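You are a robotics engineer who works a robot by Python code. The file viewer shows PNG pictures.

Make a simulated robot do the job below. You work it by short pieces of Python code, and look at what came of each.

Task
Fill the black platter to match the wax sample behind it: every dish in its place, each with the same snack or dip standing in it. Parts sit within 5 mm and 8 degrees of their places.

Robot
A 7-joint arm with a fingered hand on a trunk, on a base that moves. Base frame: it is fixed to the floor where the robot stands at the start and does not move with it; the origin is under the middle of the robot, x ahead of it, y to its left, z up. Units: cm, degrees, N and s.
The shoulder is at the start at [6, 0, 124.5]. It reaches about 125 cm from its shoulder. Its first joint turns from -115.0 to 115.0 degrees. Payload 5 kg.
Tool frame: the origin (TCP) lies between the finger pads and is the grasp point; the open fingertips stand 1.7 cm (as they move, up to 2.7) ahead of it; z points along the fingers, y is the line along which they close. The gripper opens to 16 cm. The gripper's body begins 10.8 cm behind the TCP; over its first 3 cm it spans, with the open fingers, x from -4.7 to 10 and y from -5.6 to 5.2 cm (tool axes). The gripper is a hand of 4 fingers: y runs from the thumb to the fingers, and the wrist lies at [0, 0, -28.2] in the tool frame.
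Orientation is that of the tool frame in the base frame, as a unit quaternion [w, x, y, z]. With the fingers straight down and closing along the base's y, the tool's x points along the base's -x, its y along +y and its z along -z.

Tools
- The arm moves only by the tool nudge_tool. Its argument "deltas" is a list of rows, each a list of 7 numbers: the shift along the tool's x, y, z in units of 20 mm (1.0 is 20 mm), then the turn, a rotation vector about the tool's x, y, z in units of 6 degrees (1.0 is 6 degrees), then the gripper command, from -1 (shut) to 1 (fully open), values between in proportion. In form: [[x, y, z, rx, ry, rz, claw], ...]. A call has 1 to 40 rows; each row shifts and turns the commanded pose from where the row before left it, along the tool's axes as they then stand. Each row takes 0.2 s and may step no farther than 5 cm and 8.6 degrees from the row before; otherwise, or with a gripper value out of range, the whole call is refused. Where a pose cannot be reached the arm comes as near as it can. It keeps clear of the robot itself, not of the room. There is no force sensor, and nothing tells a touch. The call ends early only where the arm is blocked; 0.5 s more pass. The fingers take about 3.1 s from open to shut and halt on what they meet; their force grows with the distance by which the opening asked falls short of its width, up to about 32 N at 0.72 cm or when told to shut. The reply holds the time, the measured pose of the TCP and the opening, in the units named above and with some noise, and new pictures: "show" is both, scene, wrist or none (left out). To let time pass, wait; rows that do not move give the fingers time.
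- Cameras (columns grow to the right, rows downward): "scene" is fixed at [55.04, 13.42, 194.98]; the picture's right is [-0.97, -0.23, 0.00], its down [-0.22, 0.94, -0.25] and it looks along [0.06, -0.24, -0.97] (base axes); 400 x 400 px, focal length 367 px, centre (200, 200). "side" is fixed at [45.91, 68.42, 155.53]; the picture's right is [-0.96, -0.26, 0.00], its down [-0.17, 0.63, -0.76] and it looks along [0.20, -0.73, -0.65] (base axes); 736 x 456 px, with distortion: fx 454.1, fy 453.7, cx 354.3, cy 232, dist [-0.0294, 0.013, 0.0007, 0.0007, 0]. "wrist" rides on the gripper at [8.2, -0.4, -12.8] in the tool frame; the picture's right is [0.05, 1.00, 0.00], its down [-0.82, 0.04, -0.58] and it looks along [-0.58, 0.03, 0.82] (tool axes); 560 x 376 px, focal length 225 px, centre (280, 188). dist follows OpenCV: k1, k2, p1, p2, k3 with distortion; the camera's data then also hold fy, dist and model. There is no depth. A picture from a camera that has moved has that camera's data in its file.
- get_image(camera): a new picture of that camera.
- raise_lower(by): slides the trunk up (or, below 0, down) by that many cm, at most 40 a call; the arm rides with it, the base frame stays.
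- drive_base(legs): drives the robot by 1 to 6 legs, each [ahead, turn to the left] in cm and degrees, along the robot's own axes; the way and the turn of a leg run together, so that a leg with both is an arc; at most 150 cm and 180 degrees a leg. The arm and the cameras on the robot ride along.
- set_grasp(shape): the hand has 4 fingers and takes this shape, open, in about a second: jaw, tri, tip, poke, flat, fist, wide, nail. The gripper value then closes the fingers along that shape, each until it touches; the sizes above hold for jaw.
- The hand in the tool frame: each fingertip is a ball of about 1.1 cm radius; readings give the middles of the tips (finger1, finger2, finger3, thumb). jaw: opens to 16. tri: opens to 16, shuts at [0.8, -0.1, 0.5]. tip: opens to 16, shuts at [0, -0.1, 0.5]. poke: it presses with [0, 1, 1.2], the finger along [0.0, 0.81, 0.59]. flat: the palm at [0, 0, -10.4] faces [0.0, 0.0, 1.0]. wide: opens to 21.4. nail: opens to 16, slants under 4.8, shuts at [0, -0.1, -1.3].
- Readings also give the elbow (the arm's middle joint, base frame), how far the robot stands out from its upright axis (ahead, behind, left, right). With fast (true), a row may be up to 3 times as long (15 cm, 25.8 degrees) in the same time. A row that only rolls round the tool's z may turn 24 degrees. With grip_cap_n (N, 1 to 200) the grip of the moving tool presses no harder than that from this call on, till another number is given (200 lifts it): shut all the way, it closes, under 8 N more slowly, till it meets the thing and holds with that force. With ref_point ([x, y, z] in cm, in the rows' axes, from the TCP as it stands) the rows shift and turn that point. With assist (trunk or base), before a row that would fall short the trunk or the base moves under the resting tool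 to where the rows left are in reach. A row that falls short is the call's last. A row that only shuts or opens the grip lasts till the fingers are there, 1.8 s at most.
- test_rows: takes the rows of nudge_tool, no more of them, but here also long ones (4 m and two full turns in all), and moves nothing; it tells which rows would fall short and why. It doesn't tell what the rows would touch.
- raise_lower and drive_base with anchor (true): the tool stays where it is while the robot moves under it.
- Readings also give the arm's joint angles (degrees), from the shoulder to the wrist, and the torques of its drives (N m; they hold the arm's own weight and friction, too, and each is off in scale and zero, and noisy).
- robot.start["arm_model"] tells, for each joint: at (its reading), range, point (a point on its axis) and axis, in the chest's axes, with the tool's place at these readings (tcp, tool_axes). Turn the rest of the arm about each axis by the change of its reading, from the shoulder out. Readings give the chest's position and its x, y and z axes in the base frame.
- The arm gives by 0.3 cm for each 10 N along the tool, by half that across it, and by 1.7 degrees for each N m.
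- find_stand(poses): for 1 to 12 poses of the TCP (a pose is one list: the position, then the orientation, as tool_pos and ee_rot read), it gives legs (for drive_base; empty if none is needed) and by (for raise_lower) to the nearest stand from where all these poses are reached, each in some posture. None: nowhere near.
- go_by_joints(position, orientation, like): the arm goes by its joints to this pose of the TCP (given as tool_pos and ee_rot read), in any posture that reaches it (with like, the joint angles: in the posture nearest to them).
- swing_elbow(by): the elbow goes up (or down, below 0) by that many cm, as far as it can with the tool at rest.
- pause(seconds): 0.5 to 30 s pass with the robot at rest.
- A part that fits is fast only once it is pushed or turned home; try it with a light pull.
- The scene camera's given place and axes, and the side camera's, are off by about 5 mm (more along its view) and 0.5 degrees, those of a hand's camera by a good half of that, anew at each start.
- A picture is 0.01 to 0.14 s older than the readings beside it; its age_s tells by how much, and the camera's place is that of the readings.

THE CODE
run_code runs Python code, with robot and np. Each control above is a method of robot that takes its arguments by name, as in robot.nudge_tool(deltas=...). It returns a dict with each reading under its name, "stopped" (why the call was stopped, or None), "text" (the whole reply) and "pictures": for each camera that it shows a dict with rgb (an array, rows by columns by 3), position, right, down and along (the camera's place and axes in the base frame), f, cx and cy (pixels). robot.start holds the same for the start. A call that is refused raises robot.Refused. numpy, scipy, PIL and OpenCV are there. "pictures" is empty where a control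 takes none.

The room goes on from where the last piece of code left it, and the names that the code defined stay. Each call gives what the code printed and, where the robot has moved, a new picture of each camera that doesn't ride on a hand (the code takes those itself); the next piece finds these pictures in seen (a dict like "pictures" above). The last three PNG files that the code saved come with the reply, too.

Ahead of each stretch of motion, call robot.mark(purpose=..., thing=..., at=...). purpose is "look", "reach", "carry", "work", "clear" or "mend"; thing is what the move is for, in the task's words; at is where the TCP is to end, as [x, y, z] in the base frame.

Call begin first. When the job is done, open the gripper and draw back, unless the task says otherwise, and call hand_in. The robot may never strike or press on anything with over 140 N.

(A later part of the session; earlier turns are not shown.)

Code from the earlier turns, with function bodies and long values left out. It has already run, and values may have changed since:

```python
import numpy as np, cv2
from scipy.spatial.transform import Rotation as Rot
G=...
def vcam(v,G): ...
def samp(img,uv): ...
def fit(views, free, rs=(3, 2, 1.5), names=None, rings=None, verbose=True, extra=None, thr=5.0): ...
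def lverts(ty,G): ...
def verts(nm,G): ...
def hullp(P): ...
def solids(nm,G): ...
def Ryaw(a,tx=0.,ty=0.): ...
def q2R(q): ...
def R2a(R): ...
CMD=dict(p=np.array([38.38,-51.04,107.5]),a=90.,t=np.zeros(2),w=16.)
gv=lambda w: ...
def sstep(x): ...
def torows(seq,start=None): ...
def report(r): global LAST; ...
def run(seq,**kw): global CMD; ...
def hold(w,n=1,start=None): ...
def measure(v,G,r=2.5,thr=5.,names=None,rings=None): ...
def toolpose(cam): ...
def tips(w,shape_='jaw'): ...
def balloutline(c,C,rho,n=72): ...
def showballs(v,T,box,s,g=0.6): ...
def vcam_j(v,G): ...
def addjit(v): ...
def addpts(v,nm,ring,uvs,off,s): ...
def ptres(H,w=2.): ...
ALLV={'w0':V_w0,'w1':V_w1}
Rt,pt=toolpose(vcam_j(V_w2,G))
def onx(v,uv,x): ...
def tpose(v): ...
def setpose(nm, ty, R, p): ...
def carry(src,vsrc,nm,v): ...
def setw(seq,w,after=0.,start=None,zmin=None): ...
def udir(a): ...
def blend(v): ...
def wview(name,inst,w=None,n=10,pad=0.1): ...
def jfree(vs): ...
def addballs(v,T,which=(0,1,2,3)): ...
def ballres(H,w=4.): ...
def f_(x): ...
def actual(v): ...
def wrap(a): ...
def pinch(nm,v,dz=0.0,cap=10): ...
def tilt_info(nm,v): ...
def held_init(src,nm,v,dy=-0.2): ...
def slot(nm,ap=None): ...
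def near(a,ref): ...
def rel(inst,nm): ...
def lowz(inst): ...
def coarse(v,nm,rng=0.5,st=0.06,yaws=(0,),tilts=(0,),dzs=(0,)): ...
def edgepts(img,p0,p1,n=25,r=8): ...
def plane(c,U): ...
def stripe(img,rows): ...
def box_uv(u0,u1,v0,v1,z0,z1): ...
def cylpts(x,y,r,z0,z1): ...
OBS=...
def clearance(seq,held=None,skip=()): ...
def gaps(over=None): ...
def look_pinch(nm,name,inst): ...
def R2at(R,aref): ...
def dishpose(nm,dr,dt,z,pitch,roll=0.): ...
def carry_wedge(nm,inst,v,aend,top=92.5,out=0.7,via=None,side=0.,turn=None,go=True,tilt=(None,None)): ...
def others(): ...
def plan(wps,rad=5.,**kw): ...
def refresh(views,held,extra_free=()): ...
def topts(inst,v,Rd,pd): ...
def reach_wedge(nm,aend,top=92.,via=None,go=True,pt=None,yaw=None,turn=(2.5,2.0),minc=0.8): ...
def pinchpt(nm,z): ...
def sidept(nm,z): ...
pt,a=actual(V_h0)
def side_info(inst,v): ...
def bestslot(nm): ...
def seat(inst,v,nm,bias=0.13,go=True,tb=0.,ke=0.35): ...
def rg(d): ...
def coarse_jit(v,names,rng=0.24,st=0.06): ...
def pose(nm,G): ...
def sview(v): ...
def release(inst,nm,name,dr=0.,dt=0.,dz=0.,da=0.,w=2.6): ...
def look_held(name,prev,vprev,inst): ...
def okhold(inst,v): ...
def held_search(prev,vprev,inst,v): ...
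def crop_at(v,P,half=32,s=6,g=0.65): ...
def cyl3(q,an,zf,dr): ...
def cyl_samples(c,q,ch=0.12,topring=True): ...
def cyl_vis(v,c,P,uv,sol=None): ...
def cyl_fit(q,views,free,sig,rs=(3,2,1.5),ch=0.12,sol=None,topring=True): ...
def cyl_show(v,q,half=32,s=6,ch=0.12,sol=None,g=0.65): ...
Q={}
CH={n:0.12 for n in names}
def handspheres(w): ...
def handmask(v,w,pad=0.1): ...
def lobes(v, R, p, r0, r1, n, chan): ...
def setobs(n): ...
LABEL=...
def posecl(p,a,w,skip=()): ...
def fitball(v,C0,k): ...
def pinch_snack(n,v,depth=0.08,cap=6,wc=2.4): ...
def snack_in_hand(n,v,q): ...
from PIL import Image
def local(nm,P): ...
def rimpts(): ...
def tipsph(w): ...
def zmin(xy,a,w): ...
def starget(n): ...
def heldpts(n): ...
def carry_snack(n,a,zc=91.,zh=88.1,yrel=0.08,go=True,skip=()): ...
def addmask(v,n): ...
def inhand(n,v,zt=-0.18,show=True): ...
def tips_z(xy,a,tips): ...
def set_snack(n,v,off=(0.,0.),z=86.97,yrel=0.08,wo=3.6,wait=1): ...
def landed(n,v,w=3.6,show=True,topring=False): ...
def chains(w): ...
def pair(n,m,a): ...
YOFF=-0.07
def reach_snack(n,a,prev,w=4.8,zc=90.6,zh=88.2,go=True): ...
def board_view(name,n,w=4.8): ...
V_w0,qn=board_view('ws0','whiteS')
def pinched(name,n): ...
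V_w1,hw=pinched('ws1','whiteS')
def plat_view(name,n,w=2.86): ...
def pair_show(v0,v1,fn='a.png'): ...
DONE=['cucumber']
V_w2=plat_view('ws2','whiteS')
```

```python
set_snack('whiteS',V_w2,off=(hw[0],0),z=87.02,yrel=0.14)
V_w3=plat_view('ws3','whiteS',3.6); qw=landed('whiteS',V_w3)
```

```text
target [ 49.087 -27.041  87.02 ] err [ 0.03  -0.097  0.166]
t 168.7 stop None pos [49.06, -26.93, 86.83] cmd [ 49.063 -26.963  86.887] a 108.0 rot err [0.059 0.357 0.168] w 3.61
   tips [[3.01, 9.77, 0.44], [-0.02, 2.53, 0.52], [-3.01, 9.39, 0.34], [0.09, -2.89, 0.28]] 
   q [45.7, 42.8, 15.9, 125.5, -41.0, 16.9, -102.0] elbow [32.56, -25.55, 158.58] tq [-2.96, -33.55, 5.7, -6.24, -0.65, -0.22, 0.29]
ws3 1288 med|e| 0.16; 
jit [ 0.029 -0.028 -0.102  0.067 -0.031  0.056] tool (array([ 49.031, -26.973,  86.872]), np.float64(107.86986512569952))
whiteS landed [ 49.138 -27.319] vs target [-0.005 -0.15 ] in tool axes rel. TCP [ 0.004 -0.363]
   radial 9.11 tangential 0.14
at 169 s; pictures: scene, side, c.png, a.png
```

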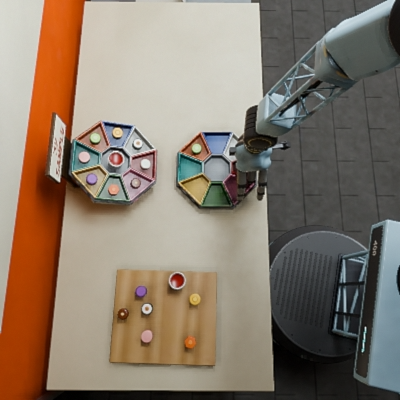

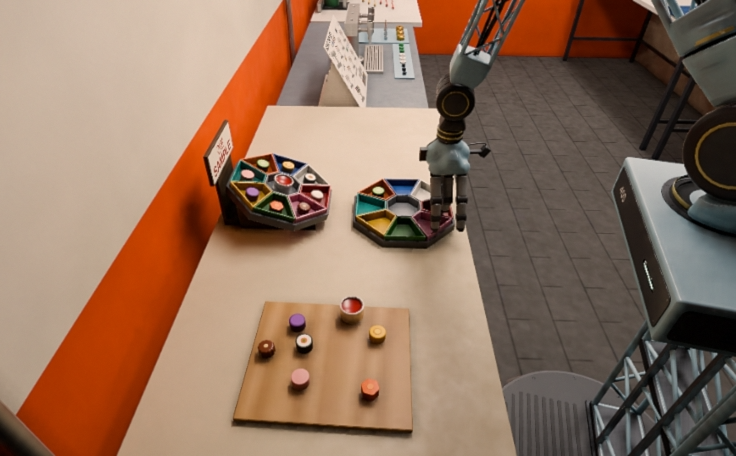

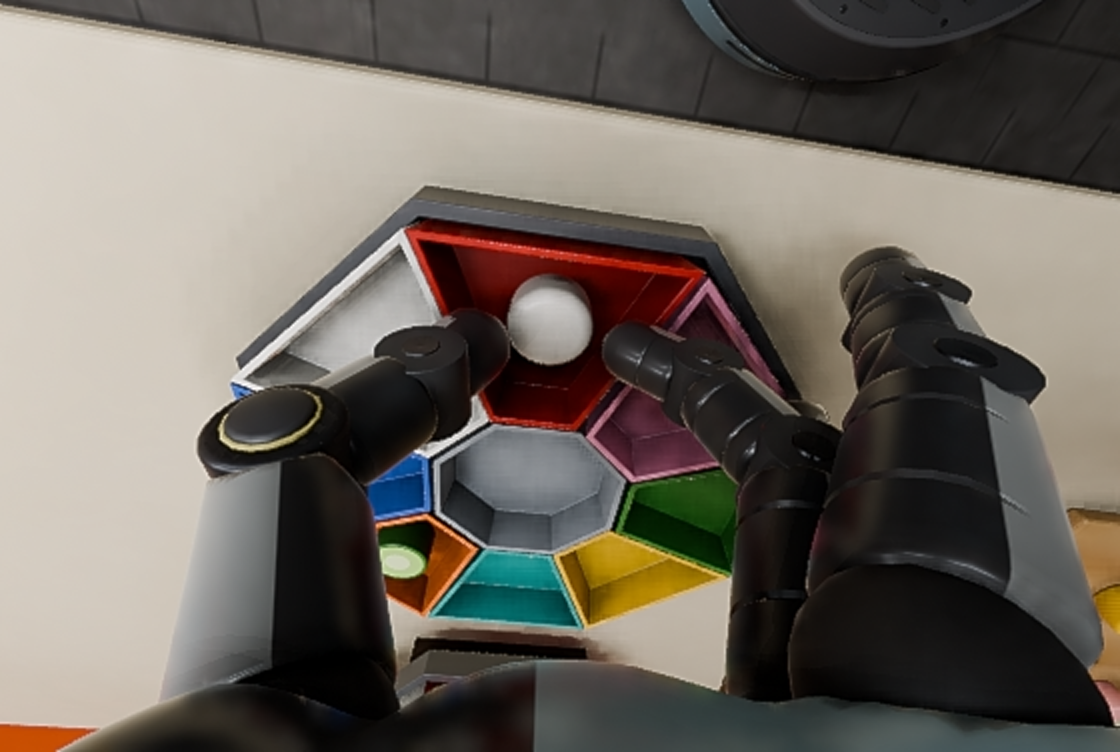

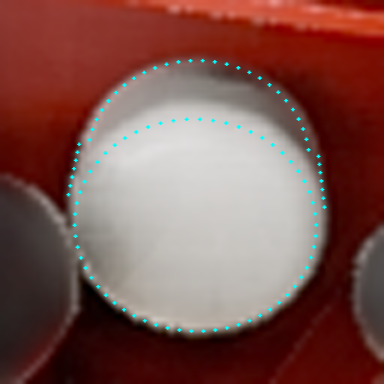

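```python
Q['whiteS']=qw; setobs('whiteS'); DONE.append('whiteS')
print(G['Splat'],G['Spink'],G['Sgreen'])
V=verts('Spink',G); n4=len(V)//4; F=V[3*n4:]; print(F)
ex=(F[0]+F[1])/2-(F[2]+F[3])/2; ex/=np.linalg.norm(ex); ey=F[1]-F[0]; ey/=np.linalg.norm(ey); ez=np.cross(ex,ey); print(ex,ey,ez)
Pc=(F[0]+F[1])/2-ex*(3.15-0.574)+ez*2.0; print(Pc)
res=[]
for k,v in ALLV.items():
    c=vcam(v,G); u=c.proj(Pc); d=np.linalg.norm(Pc-c.p)
    if v['kind']=='wrist' and (Pc-c.p)@c.R[2]>0 and 10<u[0]<550 and 10<u[1]<325: res.append((d,k,u))
res.sort(key=lambda x:x[0]); print([(round(d,1),k,np.round(u)) for d,k,u in res])
ims=[crop_at(ALLV[k],Pc,20,7,0.6)[0] for d,k,u in res[:12]]
while len(ims)%4: ims.append(np.zeros_like(ims[0]))
ims=[cv2.resize(i,(280,280)) for i in ims]
Image.fromarray(np.vstack([np.hstack(ims[i:i+4]) for i in range(0,len(ims),4)])).save('a.png')
Pb=np.r_[Q['choc'][:2],85.26]; res2=[]
for k,v in ALLV.items():
    c=vcam(v,G); u=c.proj(Pb); d=np.linalg.norm(Pb-c.p)
    if v['kind']=='wrist' and (Pb-c.p)@c.R[2]>0 and 10<u[0]<550 and 10<u[1]<325: res2.append((d,k,u))
res2.sort(key=lambda x:x[0]); print([(round(d,1),k,np.round(u)) for d,k,u in res2])
ims=[cv2.resize(crop_at(ALLV[k],Pb-[0,0,0.7],28,7,0.6)[0],(380,380)) for d,k,u in res2[:3]]
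Image.fromarray(np.hstack(ims)).save('b.png')
```

```text
[ 88.753 -18.304  12.666  88.032   0.18  -17.702] [3. 0. 0. 0. 0. 0.] [2. 0. 0. 0. 0. 0.]
[[ 81.051  -8.688  87.646]
 [ 76.935 -15.554  85.865]
 [ 83.536 -16.82   87.823]
 [ 84.963 -14.44   88.441]]
[-0.813  0.542 -0.213] [-0.502 -0.837 -0.217] [-0.296 -0.07   0.953]
[ 80.494 -13.658  89.209]
[(np.float64(25.0), 'y4', array([378., 325.])), (np.float64(25.4), 'y3', array([369., 310.])), (np.float64(27.8), 'orange_h', array([219., 319.])), (np.float64(36.4), 'green_h', array([548., 313.])), (np.float64(70.2), 'w0', array([423., 289.]))]
[(np.float64(18.8), 'ws1', array([131., 190.])), (np.float64(21.1), 'ws0', array([148., 171.])), (np.float64(25.1), 't1', array([245., 296.])), (np.float64(26.4), 'teal_h', array([250., 270.])), (np.float64(26.5), 'g1', array([158., 285.])), (np.float64(26.9), 'c1', array([181., 290.])), (np.float64(27.4), 'green_h', array([169., 260.])), (np.float64(28.3), 'c0', array([195., 265.])), (np.float64(30.3), 's0', array([203., 243.])), (np.float64(39.6), 'b1', array([544., 310.])), (np.float64(40.6), 'blue_h', array([528., 286.]))]
at 169 s; pictures: a.png, b.png
```

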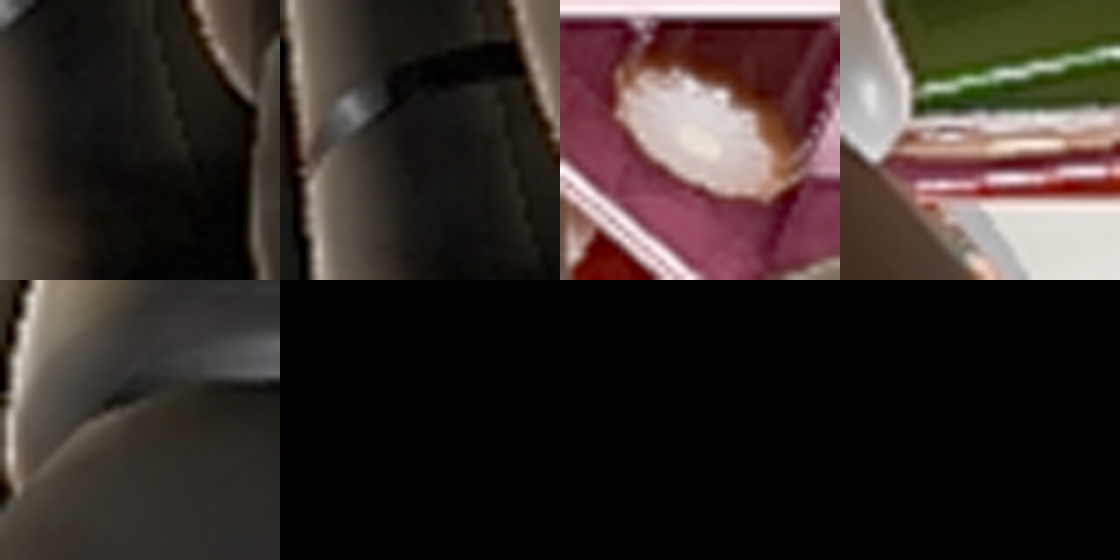

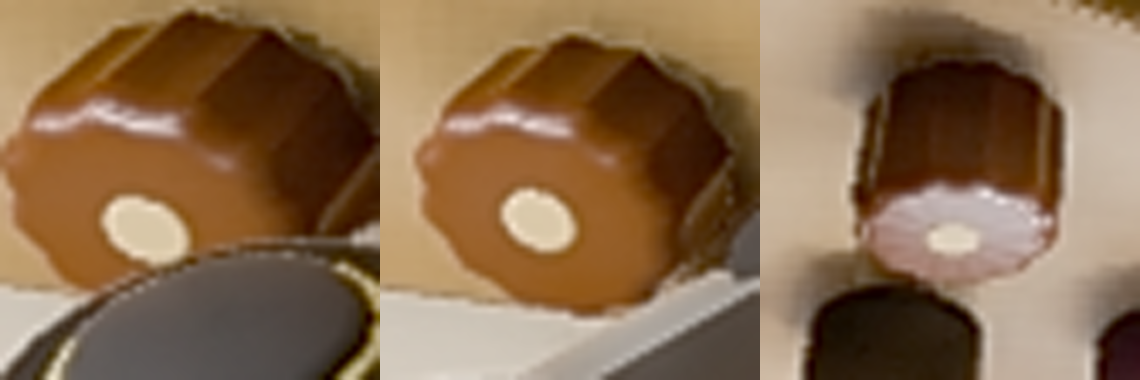

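```python
def rect(v,R,p,half=2.2,N=440,g=0.7):
    c=vcam(v,G); s=np.linspace(-half,half,N); X,Y=np.meshgrid(s,-s); P=p+np.stack([X,Y,0*X],-1)@R.T
    U=c.proj(P.reshape(-1,3)).reshape(N,N,2).astype(np.float32)
    im=cv2.remap(c.img,U[...,0]-0.5,U[...,1]-0.5,cv2.INTER_CUBIC); return (255*np.clip(im/255,0,1)**g).astype(np.uint8)
Rs,ps=pose('Splat',G); print(Rs)
Rp=Rot.from_euler('z',12.66,degrees=True).as_matrix()
i1=rect(ALLV['orange_h'],Rs,Pc); i2=rect(V_w0,Rp,Pb); i3=rect(ALLV['t1'],Rp,Pb)
Image.fromarray(np.hstack([i1,i2,i3])).save('a.png')
for n_ in (8,9,10,11,12,13,14,16):
    print(n_,'sample',lobes(ALLV['orange_h'],Rs,Pc,1.0,2.0,n_,[0,0.5,0.5]))
```

```text
[[ 0.93  -0.22  -0.296]
 [ 0.208  0.976 -0.07 ]
 [ 0.304  0.003  0.953]]
8 sample ('mean r 1.34 lobe amp 0.023 lobe at -20.4 centre off', array([-0.05 ,  0.101]))
9 sample ('mean r 1.34 lobe amp 0.046 lobe at -5.9 centre off', array([-0.05 ,  0.101]))
10 sample ('mean r 1.34 lobe amp 0.005 lobe at 14.1 centre off', array([-0.05 ,  0.101]))
11 sample ('mean r 1.34 lobe amp 0.015 lobe at 0.2 centre off', array([-0.05 ,  0.101]))
12 sample ('mean r 1.34 lobe amp 0.027 lobe at 1.1 centre off', array([-0.05 ,  0.101]))
13 sample ('mean r 1.34 lobe amp 0.026 lobe at 7.6 centre off', array([-0.05 ,  0.101]))
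14 sample ('mean r 1.34 lobe amp 0.020 lobe at -10.6 centre off', array([-0.05 ,  0.101]))
16 sample ('mean r 1.34 lobe amp 0.031 lobe at 3.8 centre off', array([-0.05 ,  0.101]))
at 169 s; pictures: a.png
```

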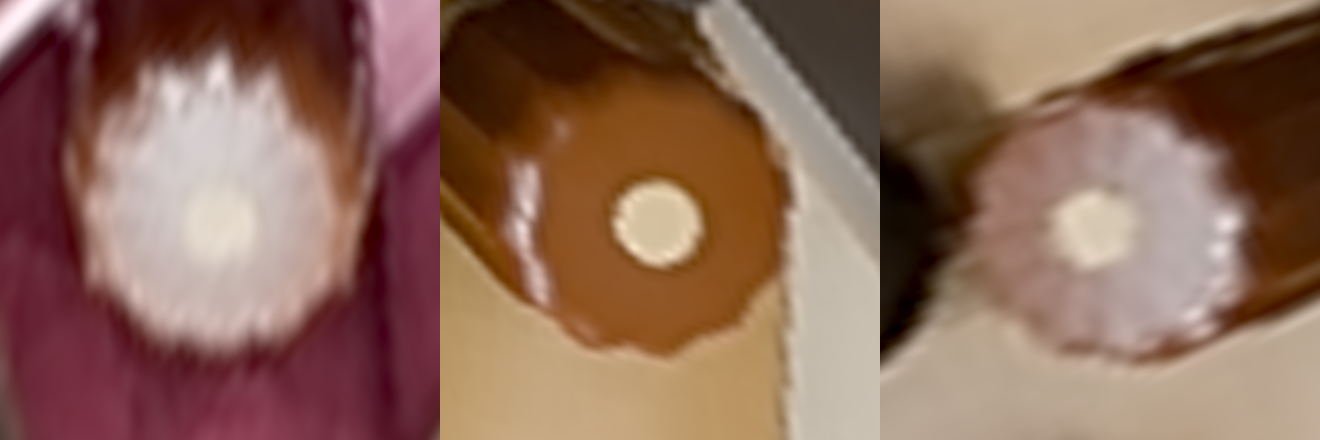

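```python
def pinch_snack(n,v,depth=0.08,cap=6,wc=2.4):
    pt,a=actual(v); q=Q[n]; tgt=np.r_[q[:2],q[2]+q[4]-depth]-YOFF*udir(a); e=pt-CMD['p']
    p=tgt-0.45*e; print('target',tgt,'err now',e)
    seq=plan([p],vmax=1.3,slow=(0.8,0.6)); seq+=hold(wc,1,seq[-1]); return run(seq,grip_cap_n=cap)
def set_snack(n,v,off=(0.,0.),z=86.97,yrel=0.15,wo=3.6,wait=1,a1=None):
    pt,a=actual(v); T=starget(n); R=Ryaw(a); tgt=T+yrel*udir(a)-R@[off[0],off[1],0]; tgt[2]=z; e=pt-CMD['p']; p=tgt-0.4*e
    print('target',tgt,'err',e)
    seq=plan([p],a=a1,vmax=0.8,slow=(0.5,0.45)); seq+=hold(CMD['w'],wait,seq[-1]); seq+=hold(wo,1,seq[-1]); return run(seq)
seq=reach_snack('choc',102.,'whiteS')
V_k0,qn=board_view('k0','choc')
Pb=np.r_[qn[:2],85.26]
Image.fromarray(rect(V_k0,Rp,Pb)).save('b.png')
```

```text
18 rows {'sample': 14.0, 'sign': 19.6, 'wall': 17.8, 'dip': 2.2, 'purple': 2.3, 'sushi': 3.5, 'choc': 1.2, 'pinkS': 2.5, 'carrot': 6.7, 'yellowS': 3.8, 'cucumber': 8.4, 'whiteS': 0.2}
every row is in reach
fingertips at the last pose, as now be
t 172.8 stop None pos [74.77, 24.09, 88.1] cmd [74.725 24.015 88.2  ] a 102.0 rot err [ 0.24 -0.09  0.18] w 4.82
   tips [[2.97, 12.21, -1.17], [0.07, 3.45, 0.62], [-3.06, 11.85, -0.95], [-0.03, -3.74, 0.43]] 
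   q [-6.1, 54.7, 19.4, 91.5, -26.4, 38.3, -63.1] elbow [48.79, 5.91, 149.93] tq [-2.13, -42.59, 9.4, -11.98, -0.49, -0.23, 0.3]
choc was [74.74  23.946] now [74.858 24.02 ] tool (array([74.719, 24.12 , 87.999]), np.float64(101.95464116456621))
at 173 s; pictures: scene, side, a.png, c.png, b.png
```

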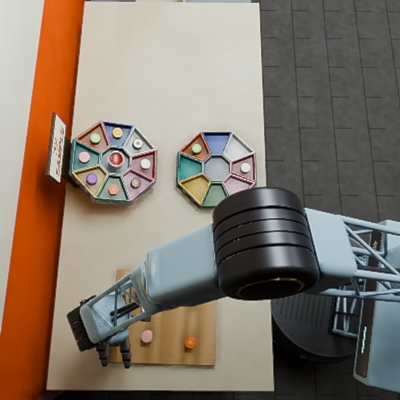

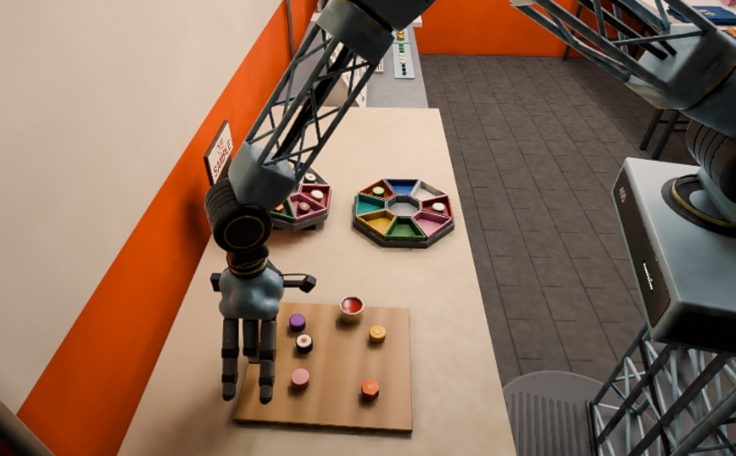

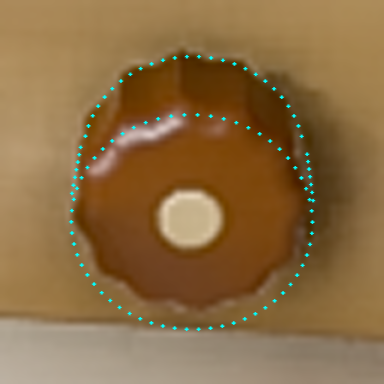

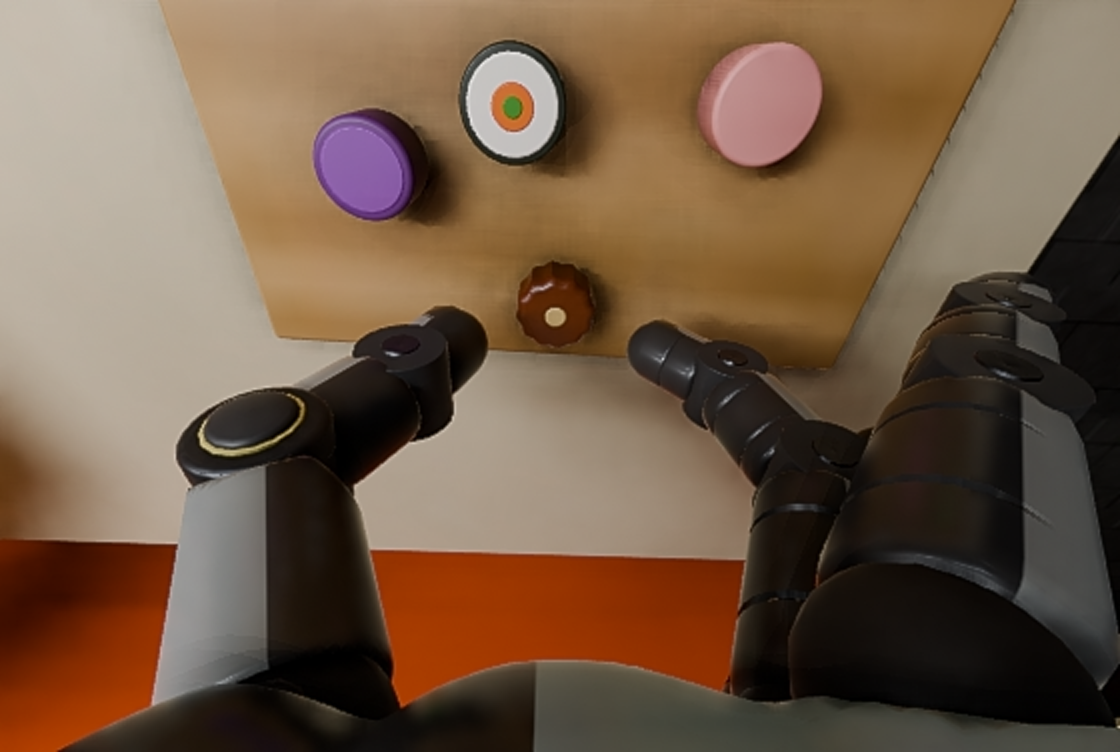

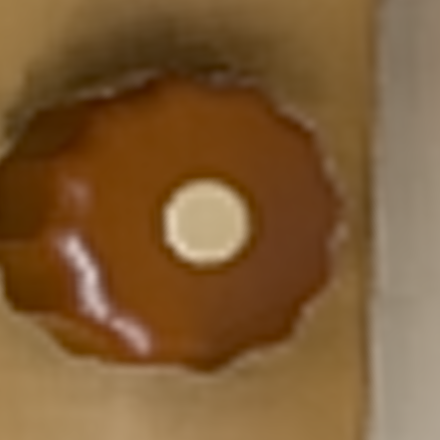

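```python
def dot(v,p,R=np.eye(3),rmax=0.75):
    c=vcam(v,G); p=np.array(p,float)
    for it in range(3):
        s=np.linspace(-rmax,rmax,61); X,Y=np.meshgrid(s,s); P=p+np.stack([X,Y,0*X],-1).reshape(-1,3)@R.T; I=samp(c.img,c.proj(P))[:,2]; k=np.hypot(X,Y).ravel()<rmax
        w=(I>(I[k].min()+I[k].max())/2)&k; p=P[w].mean(0)
    return p
pd_=dot(V_k0,np.r_[Q['choc'][:2],85.26]); print(pd_); Q['choc'][:2]=pd_[:2]; CH['choc']=0.35
pinch_snack('choc',V_k0,depth=0.2)
V_k1=wview('k1',[],2.86,pad=-0.05); pd_=dot(V_k1,pd_); Rt,pt=tpose(V_k1); hk=Rt.T@(pd_-pt); print(pd_,hk,actual(V_k1))
Image.fromarray(rect(V_k1,Rp,pd_)).save('b.png')
Image.fromarray(cv2.resize(np.clip(V_k1['cam'].img,0,255).astype(np.uint8),None,fx=2,fy=2,interpolation=cv2.INTER_CUBIC)).save('c.png')
```

```text
Traceback (most recent call last):
  File "code97", line 7, in <module>
    pd_=dot(V_k0,np.r_[Q['choc'][:2],85.26]); print(pd_); Q['choc'][:2]=pd_[:2]; CH['choc']=0.35
  File "code97", line 4, in dot
    s=np.linspace(-rmax,rmax,61); X,Y=np.meshgrid(s,s); P=p+np.stack([X,Y,0*X],-1).reshape(-1,3)@R.T; I=samp(c.img,c.proj(P))[:,2]; k=np.hypot(X,Y).ravel()<rmax
                                                                                                        ~~~~~~~~~~~~~~~~~~~~~^^^^^
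IndexError: index 2 is out of bounds for axis 1 with size 1
at 173 s; pictures: none, as the robot has not moved
```

```python
def dot(v,p,R=np.eye(3),rmax=0.75,ch=2):
    c=vcam(v,G); p=np.array(p,float)
    for it in range(3):
        s=np.linspace(-rmax,rmax,61); X,Y=np.meshgrid(s,s); P=p+np.stack([X,Y,0*X],-1).reshape(-1,3)@R.T; I=samp(c.img,c.proj(P)[:,None]).reshape(-1,3)[:,ch]; k=np.hypot(X,Y).ravel()<rmax
        w=(I>(I[k].min()+I[k].max())/2)&k; p=P[w].mean(0)
    return p
pd_=dot(V_k0,np.r_[Q['choc'][:2],85.26]); print(pd_); assert np.linalg.norm(pd_[:2]-Q['choc'][:2])<0.2
Q['choc'][:2]=pd_[:2]; CH['choc']=0.35
pinch_snack('choc',V_k0,depth=0.2)
V_k1=wview('k1',[],2.86,pad=-0.05); pd_=dot(V_k1,pd_); Rt,pt=tpose(V_k1); hk=Rt.T@(pd_-pt); print(pd_,hk,actual(V_k1))
Image.fromarray(rect(V_k1,Rp,pd_)).save('b.png')
Image.fromarray(cv2.resize(np.clip(V_k1['cam'].img,0,255).astype(np.uint8),None,fx=2,fy=2,interpolation=cv2.INTER_CUBIC)).save('c.png')
```

```text
[74.721 23.954 85.26 ]
target [74.706 24.023 85.06 ] err now [-0.006  0.106 -0.201]
t 174.5 stop None pos [74.71, 23.93, 84.96] cmd [74.709 23.975 85.151] a 102.0 rot err [ 0.366 -0.192  0.066] w 3.47
   tips [[2.92, 11.94, -1.04], [0.12, 2.54, 0.53], [-2.99, 11.88, -0.84], [-0.02, -2.87, 0.33]] 
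   q [-6.7, 57.2, 18.3, 90.9, -27.2, 36.2, -62.6] elbow [49.39, 6.52, 147.85] tq [-3.37, -42.29, 8.76, -9.73, -0.56, -0.24, 0.33]
[74.707 23.764 85.26 ] [ 0.006 -0.113 -0.335] (array([74.691, 23.873, 84.924]), np.float64(102.03413481669445))
at 175 s; pictures: scene, side, b.png, c.png
```

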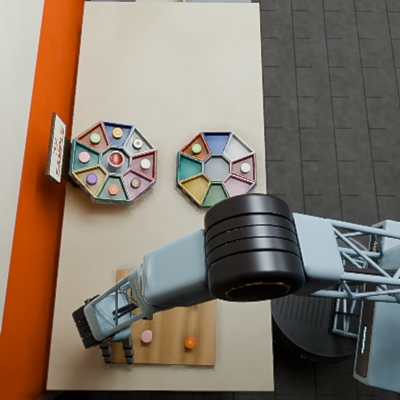

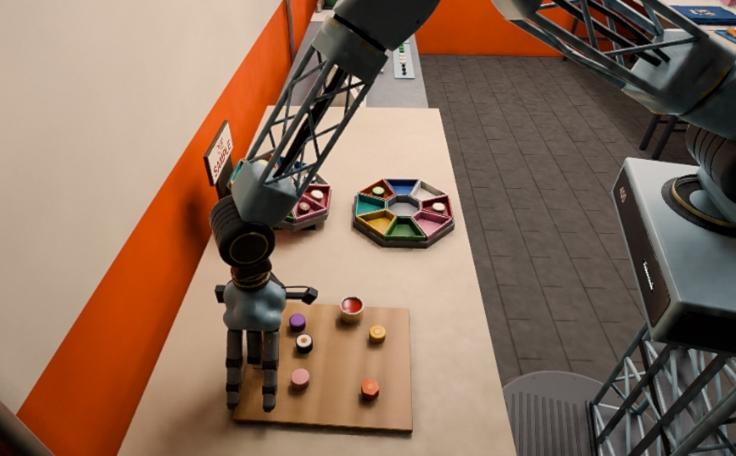

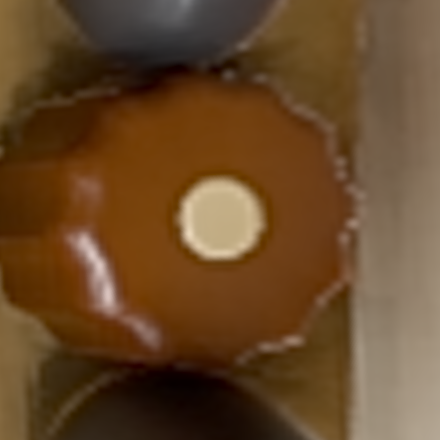

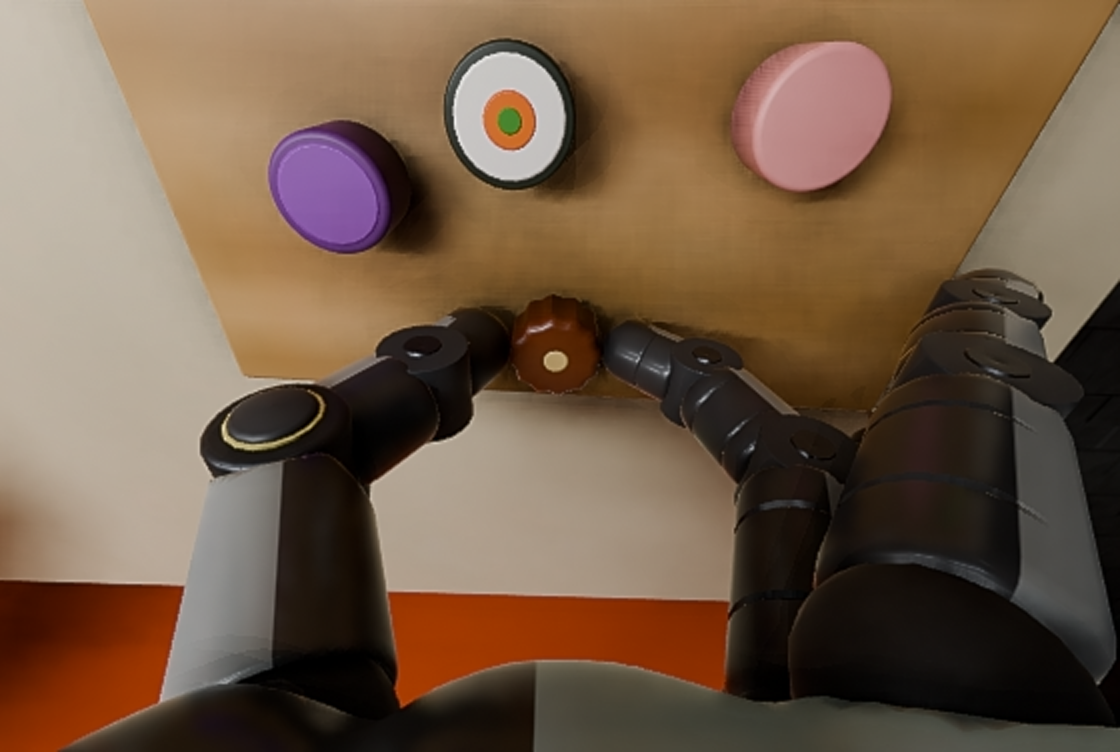

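```python
s_=dict(CMD); s_['p']=CMD['p']+[0,0,0.14]
run([s_]+hold(2.4,2,s_))
V_k1=wview('k1',[],2.86,pad=-0.05); pd_=dot(V_k1,pd_); Rt,pt=tpose(V_k1); hk=Rt.T@(pd_-pt); print(pd_,hk,actual(V_k1))
Image.fromarray(cv2.resize(np.clip(V_k1['cam'].img,0,255).astype(np.uint8),None,fx=2,fy=2,interpolation=cv2.INTER_CUBIC)).save('c.png')
```

```text
t 175.7 stop None pos [74.7, 23.98, 85.01] cmd [74.709 23.975 85.291] a 102.0 rot err [ 0.24 -0.09  0.18] w 3.04
   tips [[3.02, 10.45, 0.12], [0.01, 2.44, 0.53], [-2.97, 9.8, 0.32], [0.08, -2.66, 0.24]] 
   q [-6.6, 57.1, 18.4, 90.9, -27.1, 36.2, -62.7] elbow [49.95, 6.44, 147.95] tq [-1.82, -44.39, 9.29, -11.08, -0.57, -0.11, 0.35]
[74.711 23.957 85.26 ] [-0.019 -0.031 -0.298] (array([74.687, 23.984, 84.961]), np.float64(102.02150608816896))
at 176 s; pictures: scene, side, c.png
```

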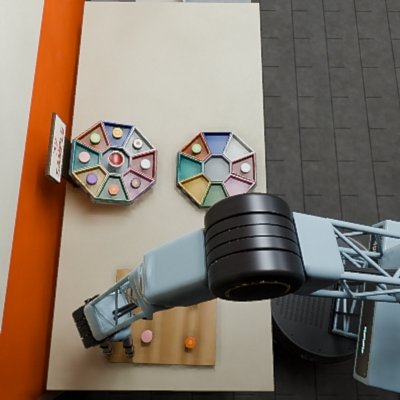

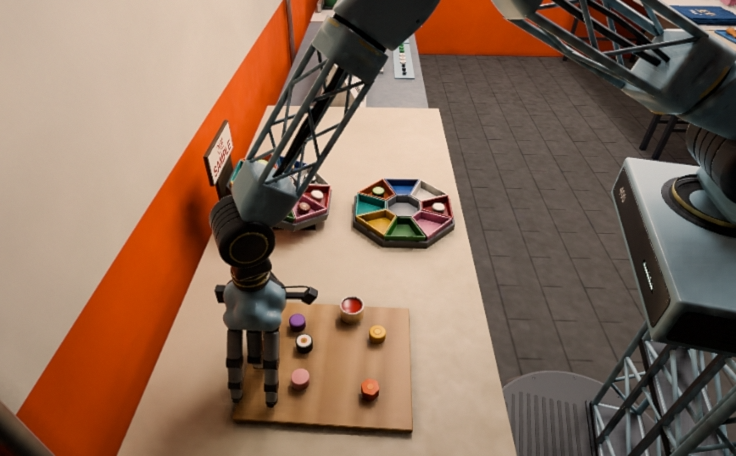

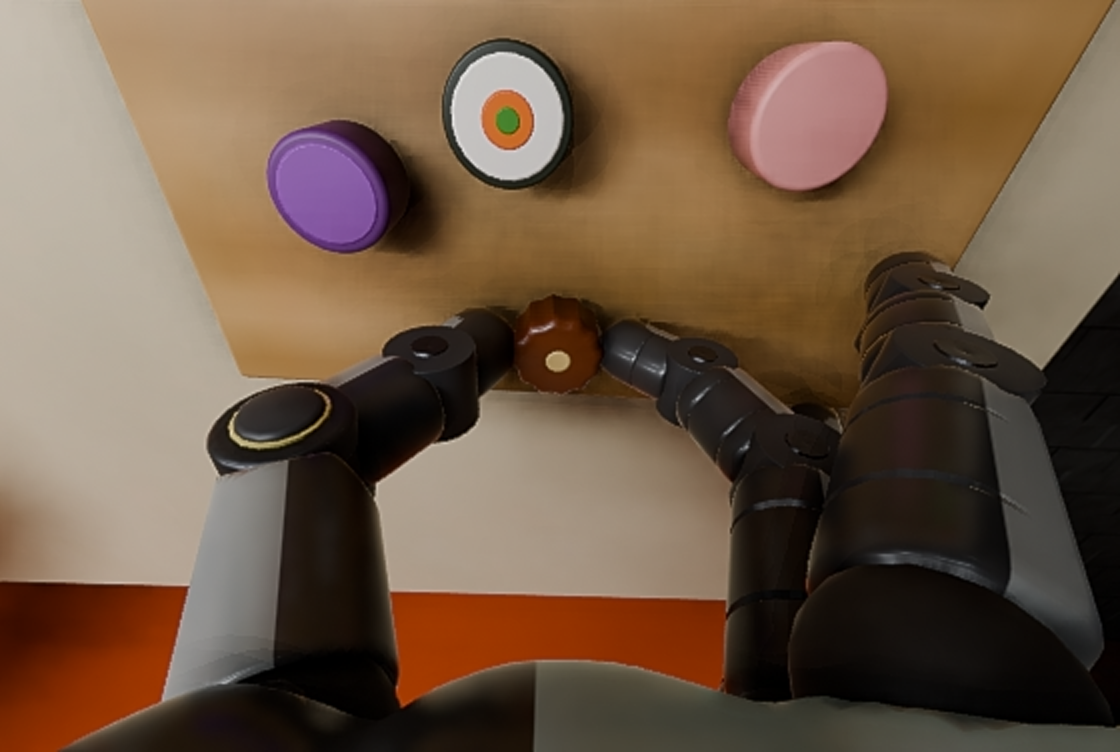

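```python
def pinch_snack(n,v,depth=0.08,cap=6,wc=2.4,a1=None):
    pt,a=actual(v); q=Q[n]; tgt=np.r_[q[:2],q[2]+q[4]-depth]-YOFF*udir(a); e=pt-CMD['p']
    p=tgt-e*[0.45,0.45,0.7]; print('target',tgt,'err now',e)
    seq=plan([p],a=a1,vmax=1.3,slow=(0.8,0.6)); seq+=hold(wc,3,seq[-1]); return run(seq,grip_cap_n=cap)
seq=carry_snack('choc',98.,zh=88.0,yrel=0.17); OBS.pop('choc')
V_k2=plat_view('k2','choc'); pair_show(V_k1,V_k2)
print(tips_z(starget('choc')[:2],98,np.array(LAST['fingertips'])),zmin(starget('choc')[:2]+0.17*udir(98)[:2],98,3.6))
Rt,pt=tpose(V_k2); p2=dot(V_k2,pt+Rt@hk); print(Rt.T@(p2-pt))
Image.fromarray(rect(V_k2,Rp,p2)).save('b.png')
```

```text
17 rows {'sample': 15.1, 'sign': 20.0, 'wall': 17.9, 'dip': 2.4, 'purple': 1.8, 'sushi': 3.0, 'pinkS': 2.1, 'carrot': 6.5, 'yellowS': 4.2, 'dishes': 0.7, 'cucumber': 10.8, 'whiteS': 1.7}
every row is in reach
fingertips at the last pose, as now bent (base frame): [[46.0, -10.4, 87.9], [50.1, -17.9, 87.4], [52.0, -10.1, 87.7], [50.8, -22.8, 87.7]]
t 179.5 stop None pos [50.55, -20.23, 88.0] cmd [ 50.385 -20.178  88.   ] a 98.0 rot err [0.335 0.138 0.204] w 2.98
   tips [[2.98, 9.62, 0.36], [0.01, 2.44, 0.53], [-3.02, 9.37, 0.54], [0.02, -2.73, 0.29]] 
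   q [36.0, 40.0, 13.4, 128.4, -36.3, 15.2, -88.2] elbow [35.17, -20.25, 159.98] tq [-3.04, -32.07, 5.05, -5.9, -0.62, -0.22, 0.27]
k2 1425 med|e| 0.17; 
jit [ 0.004  0.041 -0.098  0.06   0.083  0.072] tool (array([ 50.556, -20.243,  88.12 ]), np.float64(97.97510740901281))
[ 0.   0.   0.  86.8] (np.float64(86.29219673803064), np.float64(86.90141673475344))
[-0.033 -0.045 -0.298]
at 180 s; pictures: scene, side, c.png, a.png, b.png
```

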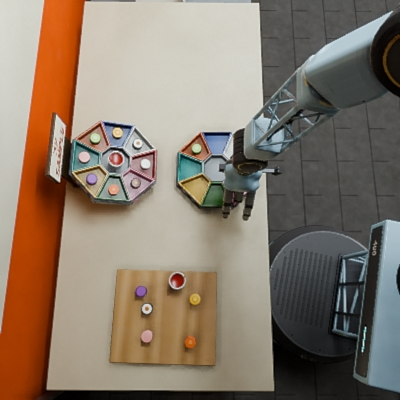

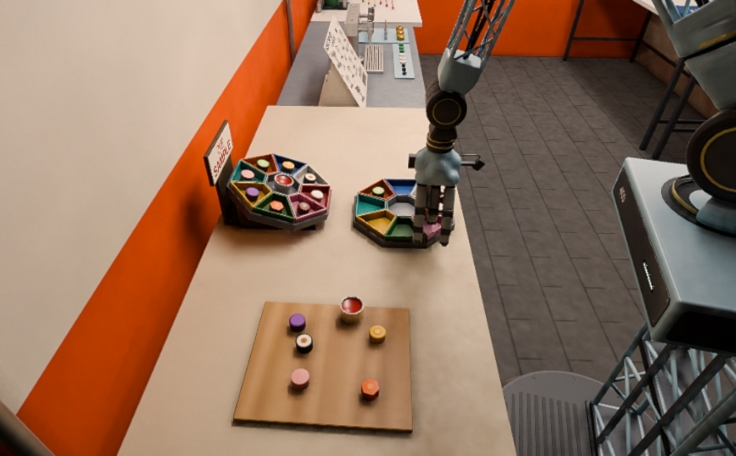

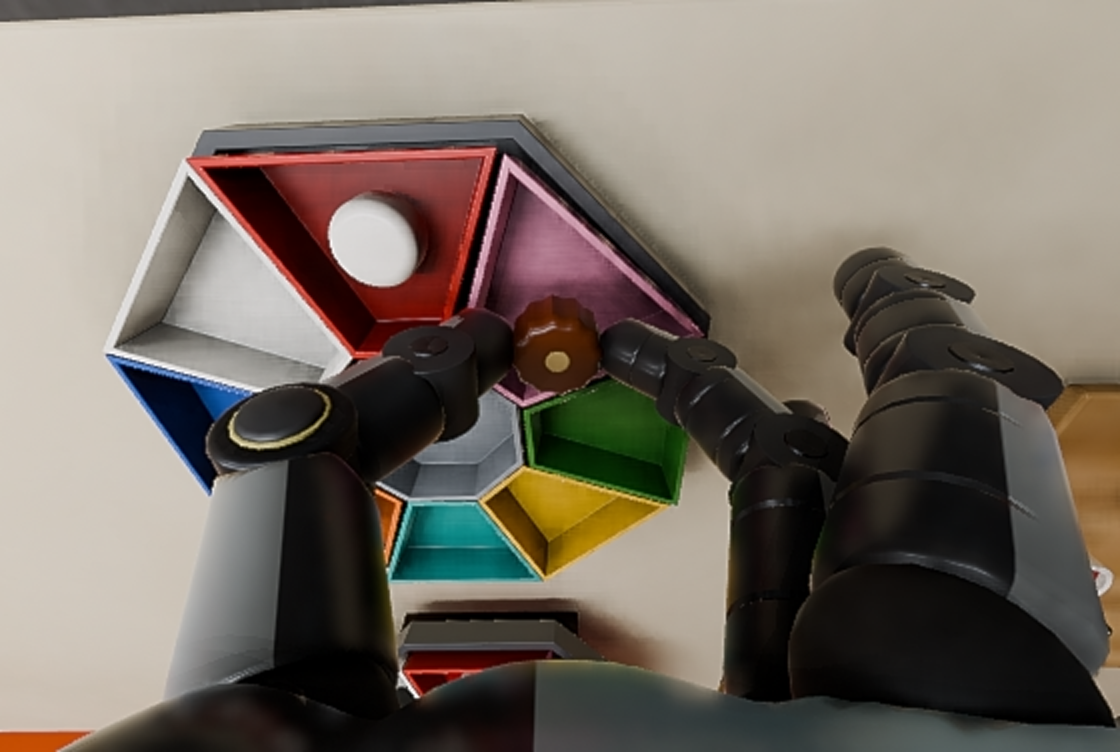

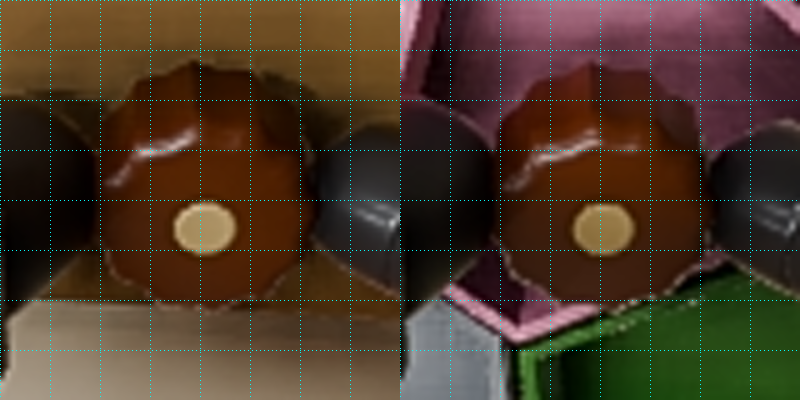

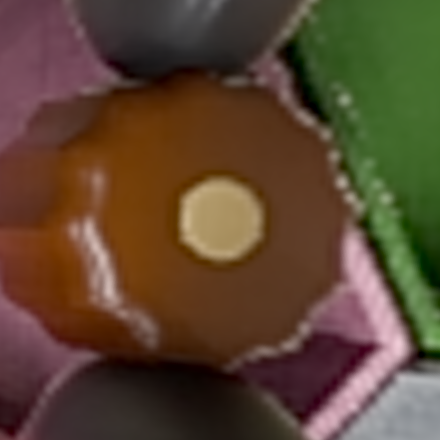

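```python
set_snack('choc',V_k2,off=(-0.03,-0.04),z=86.92,yrel=0.15)
V_k3=plat_view('k3','choc',3.6); T=starget('choc'); p3=dot(V_k3,np.r_[T[:2],85.30]); pt,a_=actual(V_k3)
print(p3,p3[:2]-T[:2],'tool',Ryaw(a_).T@(p3-pt)); qk=np.array([p3[0],p3[1],83.3,1.6,2.0,0,0])
Image.fromarray(cyl_show(V_k3,qk,ch=0.35,sol=[])).save('a.png'); Image.fromarray(rect(V_k3,Rp,p3)).save('b.png')
```

```text
target [ 50.353 -20.163  86.92 ] err [ 0.171 -0.065  0.12 ]
t 181.5 stop None pos [50.53, -20.13, 86.93] cmd [ 50.285 -20.137  86.872] a 98.0 rot err [0.221 0.13  0.204] w 3.46
   tips [[2.98, 9.62, 0.36], [-0.05, 2.57, 0.56], [-3.02, 9.37, 0.54], [0.06, -2.9, 0.29]] 
   q [34.5, 41.3, 11.7, 128.4, -37.0, 13.5, -87.3] elbow [36.11, -19.81, 159.12] tq [-1.72, -32.34, 4.75, -5.57, -0.8, -0.24, 0.33]
k3 1462 med|e| 0.23; 
jit [ 0.068 -0.042 -0.156 -0.044 -0.     0.02 ] tool (array([ 50.336, -20.101,  86.958]), np.float64(97.95678863964153))
[ 50.288 -20.235  85.3  ] [-0.121  0.112] tool [ 0.066 -0.126  1.658]
at 182 s; pictures: scene, side, c.png, a.png, b.png
```

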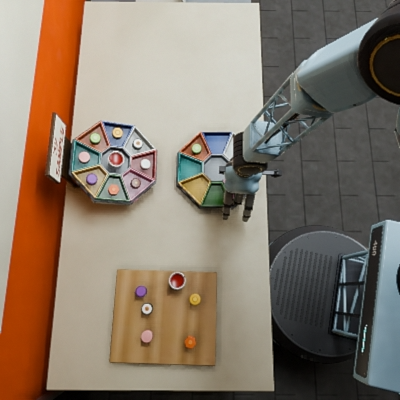

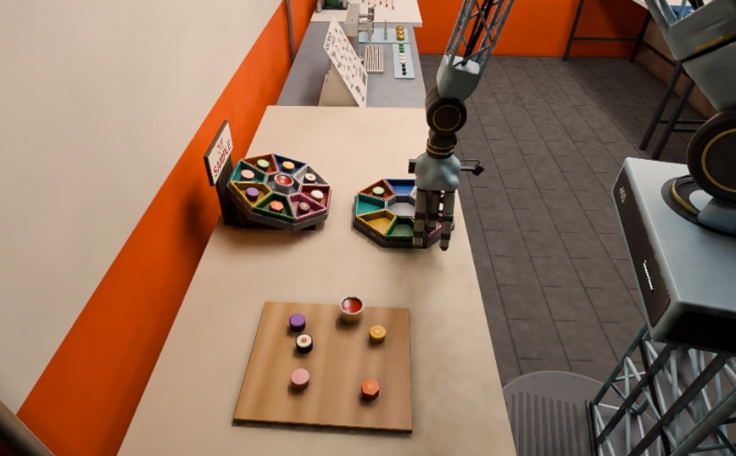

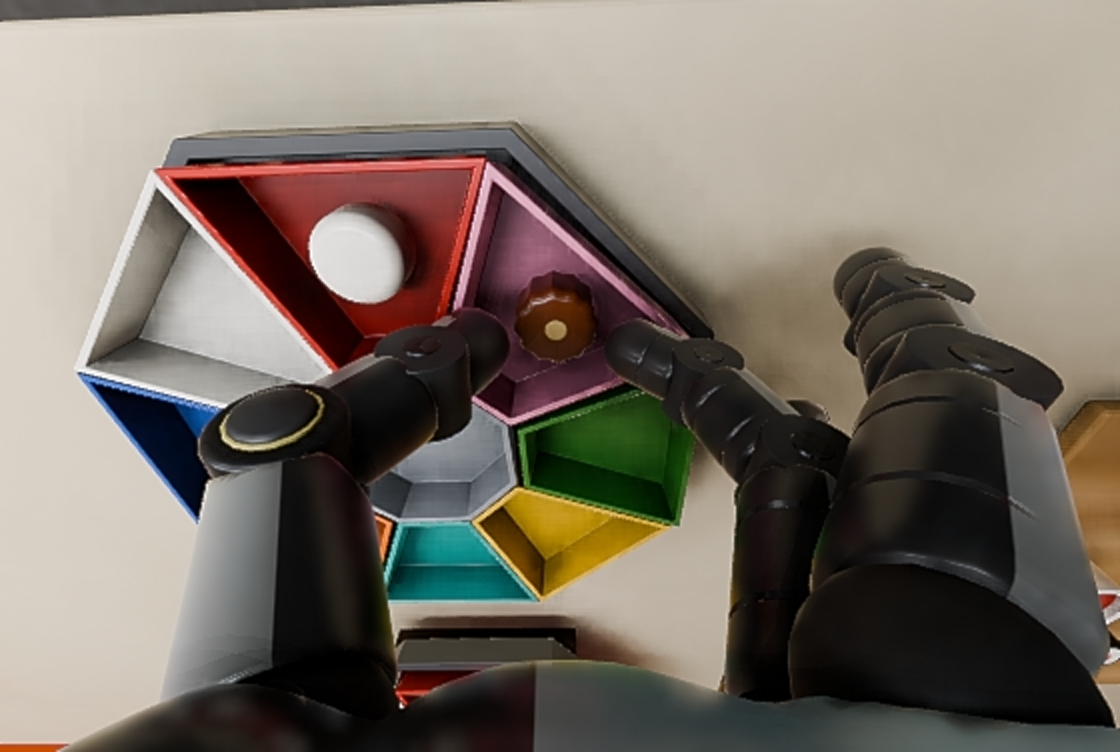

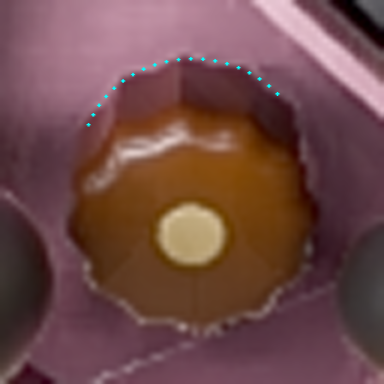

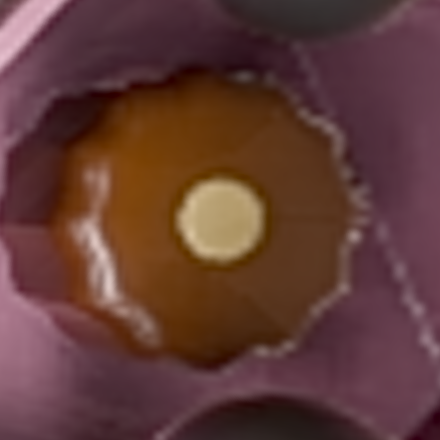

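```python
Q['choc']=qk; setobs('choc'); DONE.append('choc')
print([(a,min(pair('sushi',m,a) for m in ['purple','pinkS','dip','carrot','yellowS']).round(1)) for a in range(35,80,5)])
seq=reach_snack('sushi',54.,'choc')
V_u0,qn=board_view('u0','sushi')
```

```text
[(35, np.float64(2.9)), (40, np.float64(2.7)), (45, np.float64(2.5)), (50, np.float64(2.3)), (55, np.float64(2.0)), (60, np.float64(1.8)), (65, np.float64(1.3)), (70, np.float64(0.8)), (75, np.float64(0.3))]
15 rows {'sample': 18.4, 'sign': 22.2, 'wall': 20.0, 'dip': 1.8, 'purple': 2.5, 'sushi': 1.2, 'pinkS': 2.5, 'carrot': 9.6, 'yellowS': 3.8, 'cucumber': 10.9, 'whiteS': 1.1, 'choc': 0.2}
every row is in reach
fingertips at the last pose, as now be
t 185.1 stop None pos [68.42, 21.01, 88.06] cmd [68.304 21.006 88.2  ] a 54.0 rot err [ 0.109 -0.035  0.   ] w 4.84
   tips [[3.0, 12.51, -1.43], [0.03, 3.42, 0.58], [-3.04, 12.36, -1.54], [-0.01, -3.66, 0.41]] 
   q [-14.1, 48.3, 6.0, 103.4, -9.4, 28.9, -27.7] elbow [44.91, 10.16, 154.24] tq [-1.87, -41.13, 3.8, -10.86, -0.63, -0.09, 0.13]
sushi was [68.262 20.949] now [68.318 20.998] tool (array([68.41 , 20.991, 88.055]), np.float64(54.056900752090876))
at 185 s; pictures: scene, side, a.png, c.png
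```

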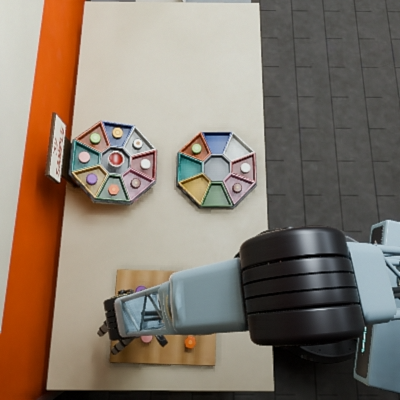

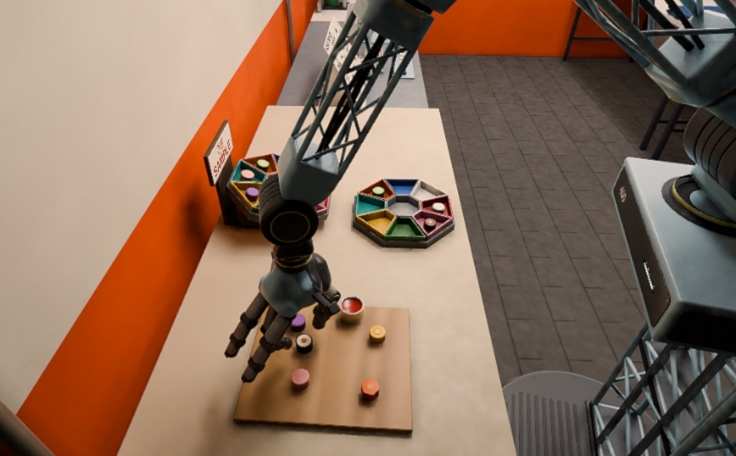

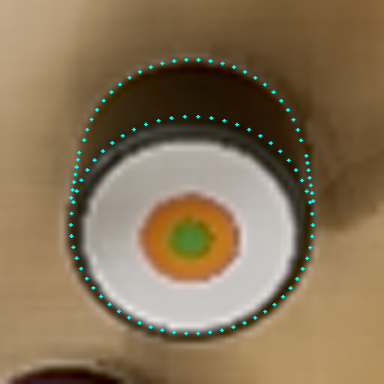

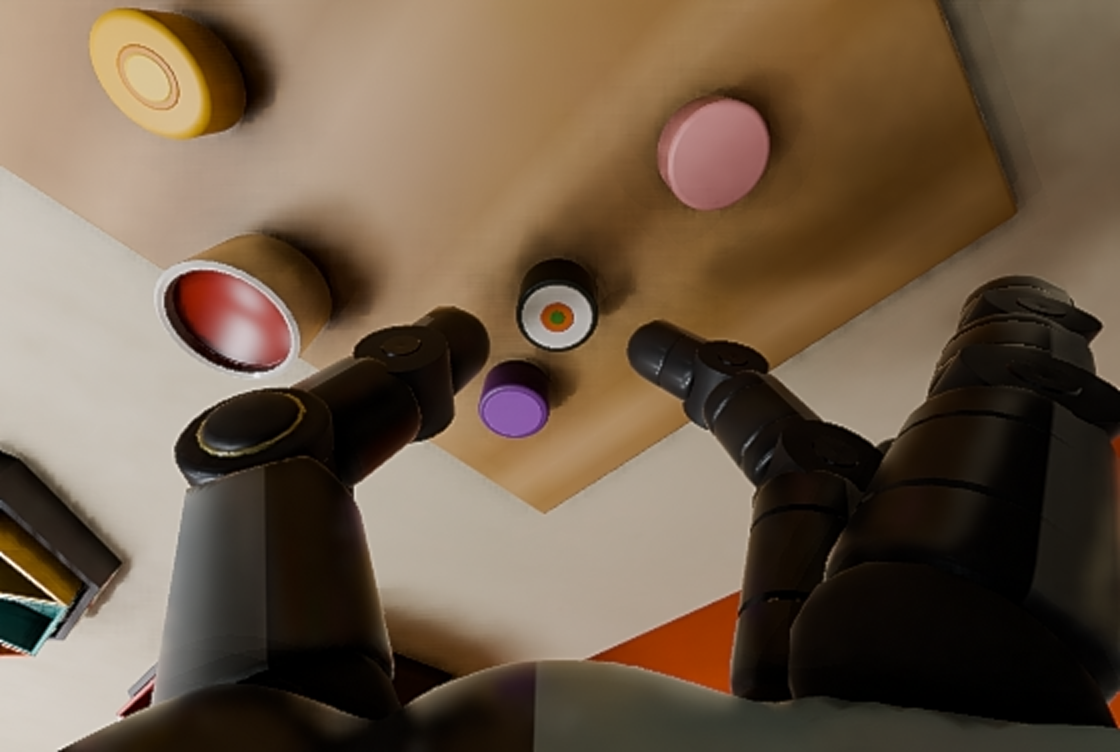

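```python
qn[:2]+=0.04*udir(-36)[:2]; Q['sushi']=qn
pinch_snack('sushi',V_u0,depth=0.05)
V_u1,hu=pinched('u1','sushi')
```

```text
target [68.391 21.031 85.21 ] err now [ 0.106 -0.015 -0.145]
t 188.3 stop None pos [68.34, 21.04, 85.29] cmd [68.343 21.037 85.311] a 54.0 rot err [ 0.109 -0.035  0.   ] w 2.98
   tips [[3.03, 10.33, 0.1], [-0.03, 2.42, 0.57], [-2.92, 10.54, 0.0], [-0.02, -2.75, 0.38]] 
   q [-14.3, 50.9, 5.6, 102.8, -9.8, 26.8, -27.4] elbow [45.98, 10.31, 152.71] tq [-3.26, -41.84, 4.66, -10.0, -0.66, -0.24, 0.18]
sushi [68.285 20.947] tool (array([68.409, 20.96 , 85.259]), np.float64(54.08401575080989)) in hand (array([ 0.093, -0.084, -0.001]), array([ 0.008, -0.233]))
at 188 s; pictures: scene, side, a.png, c.png
```

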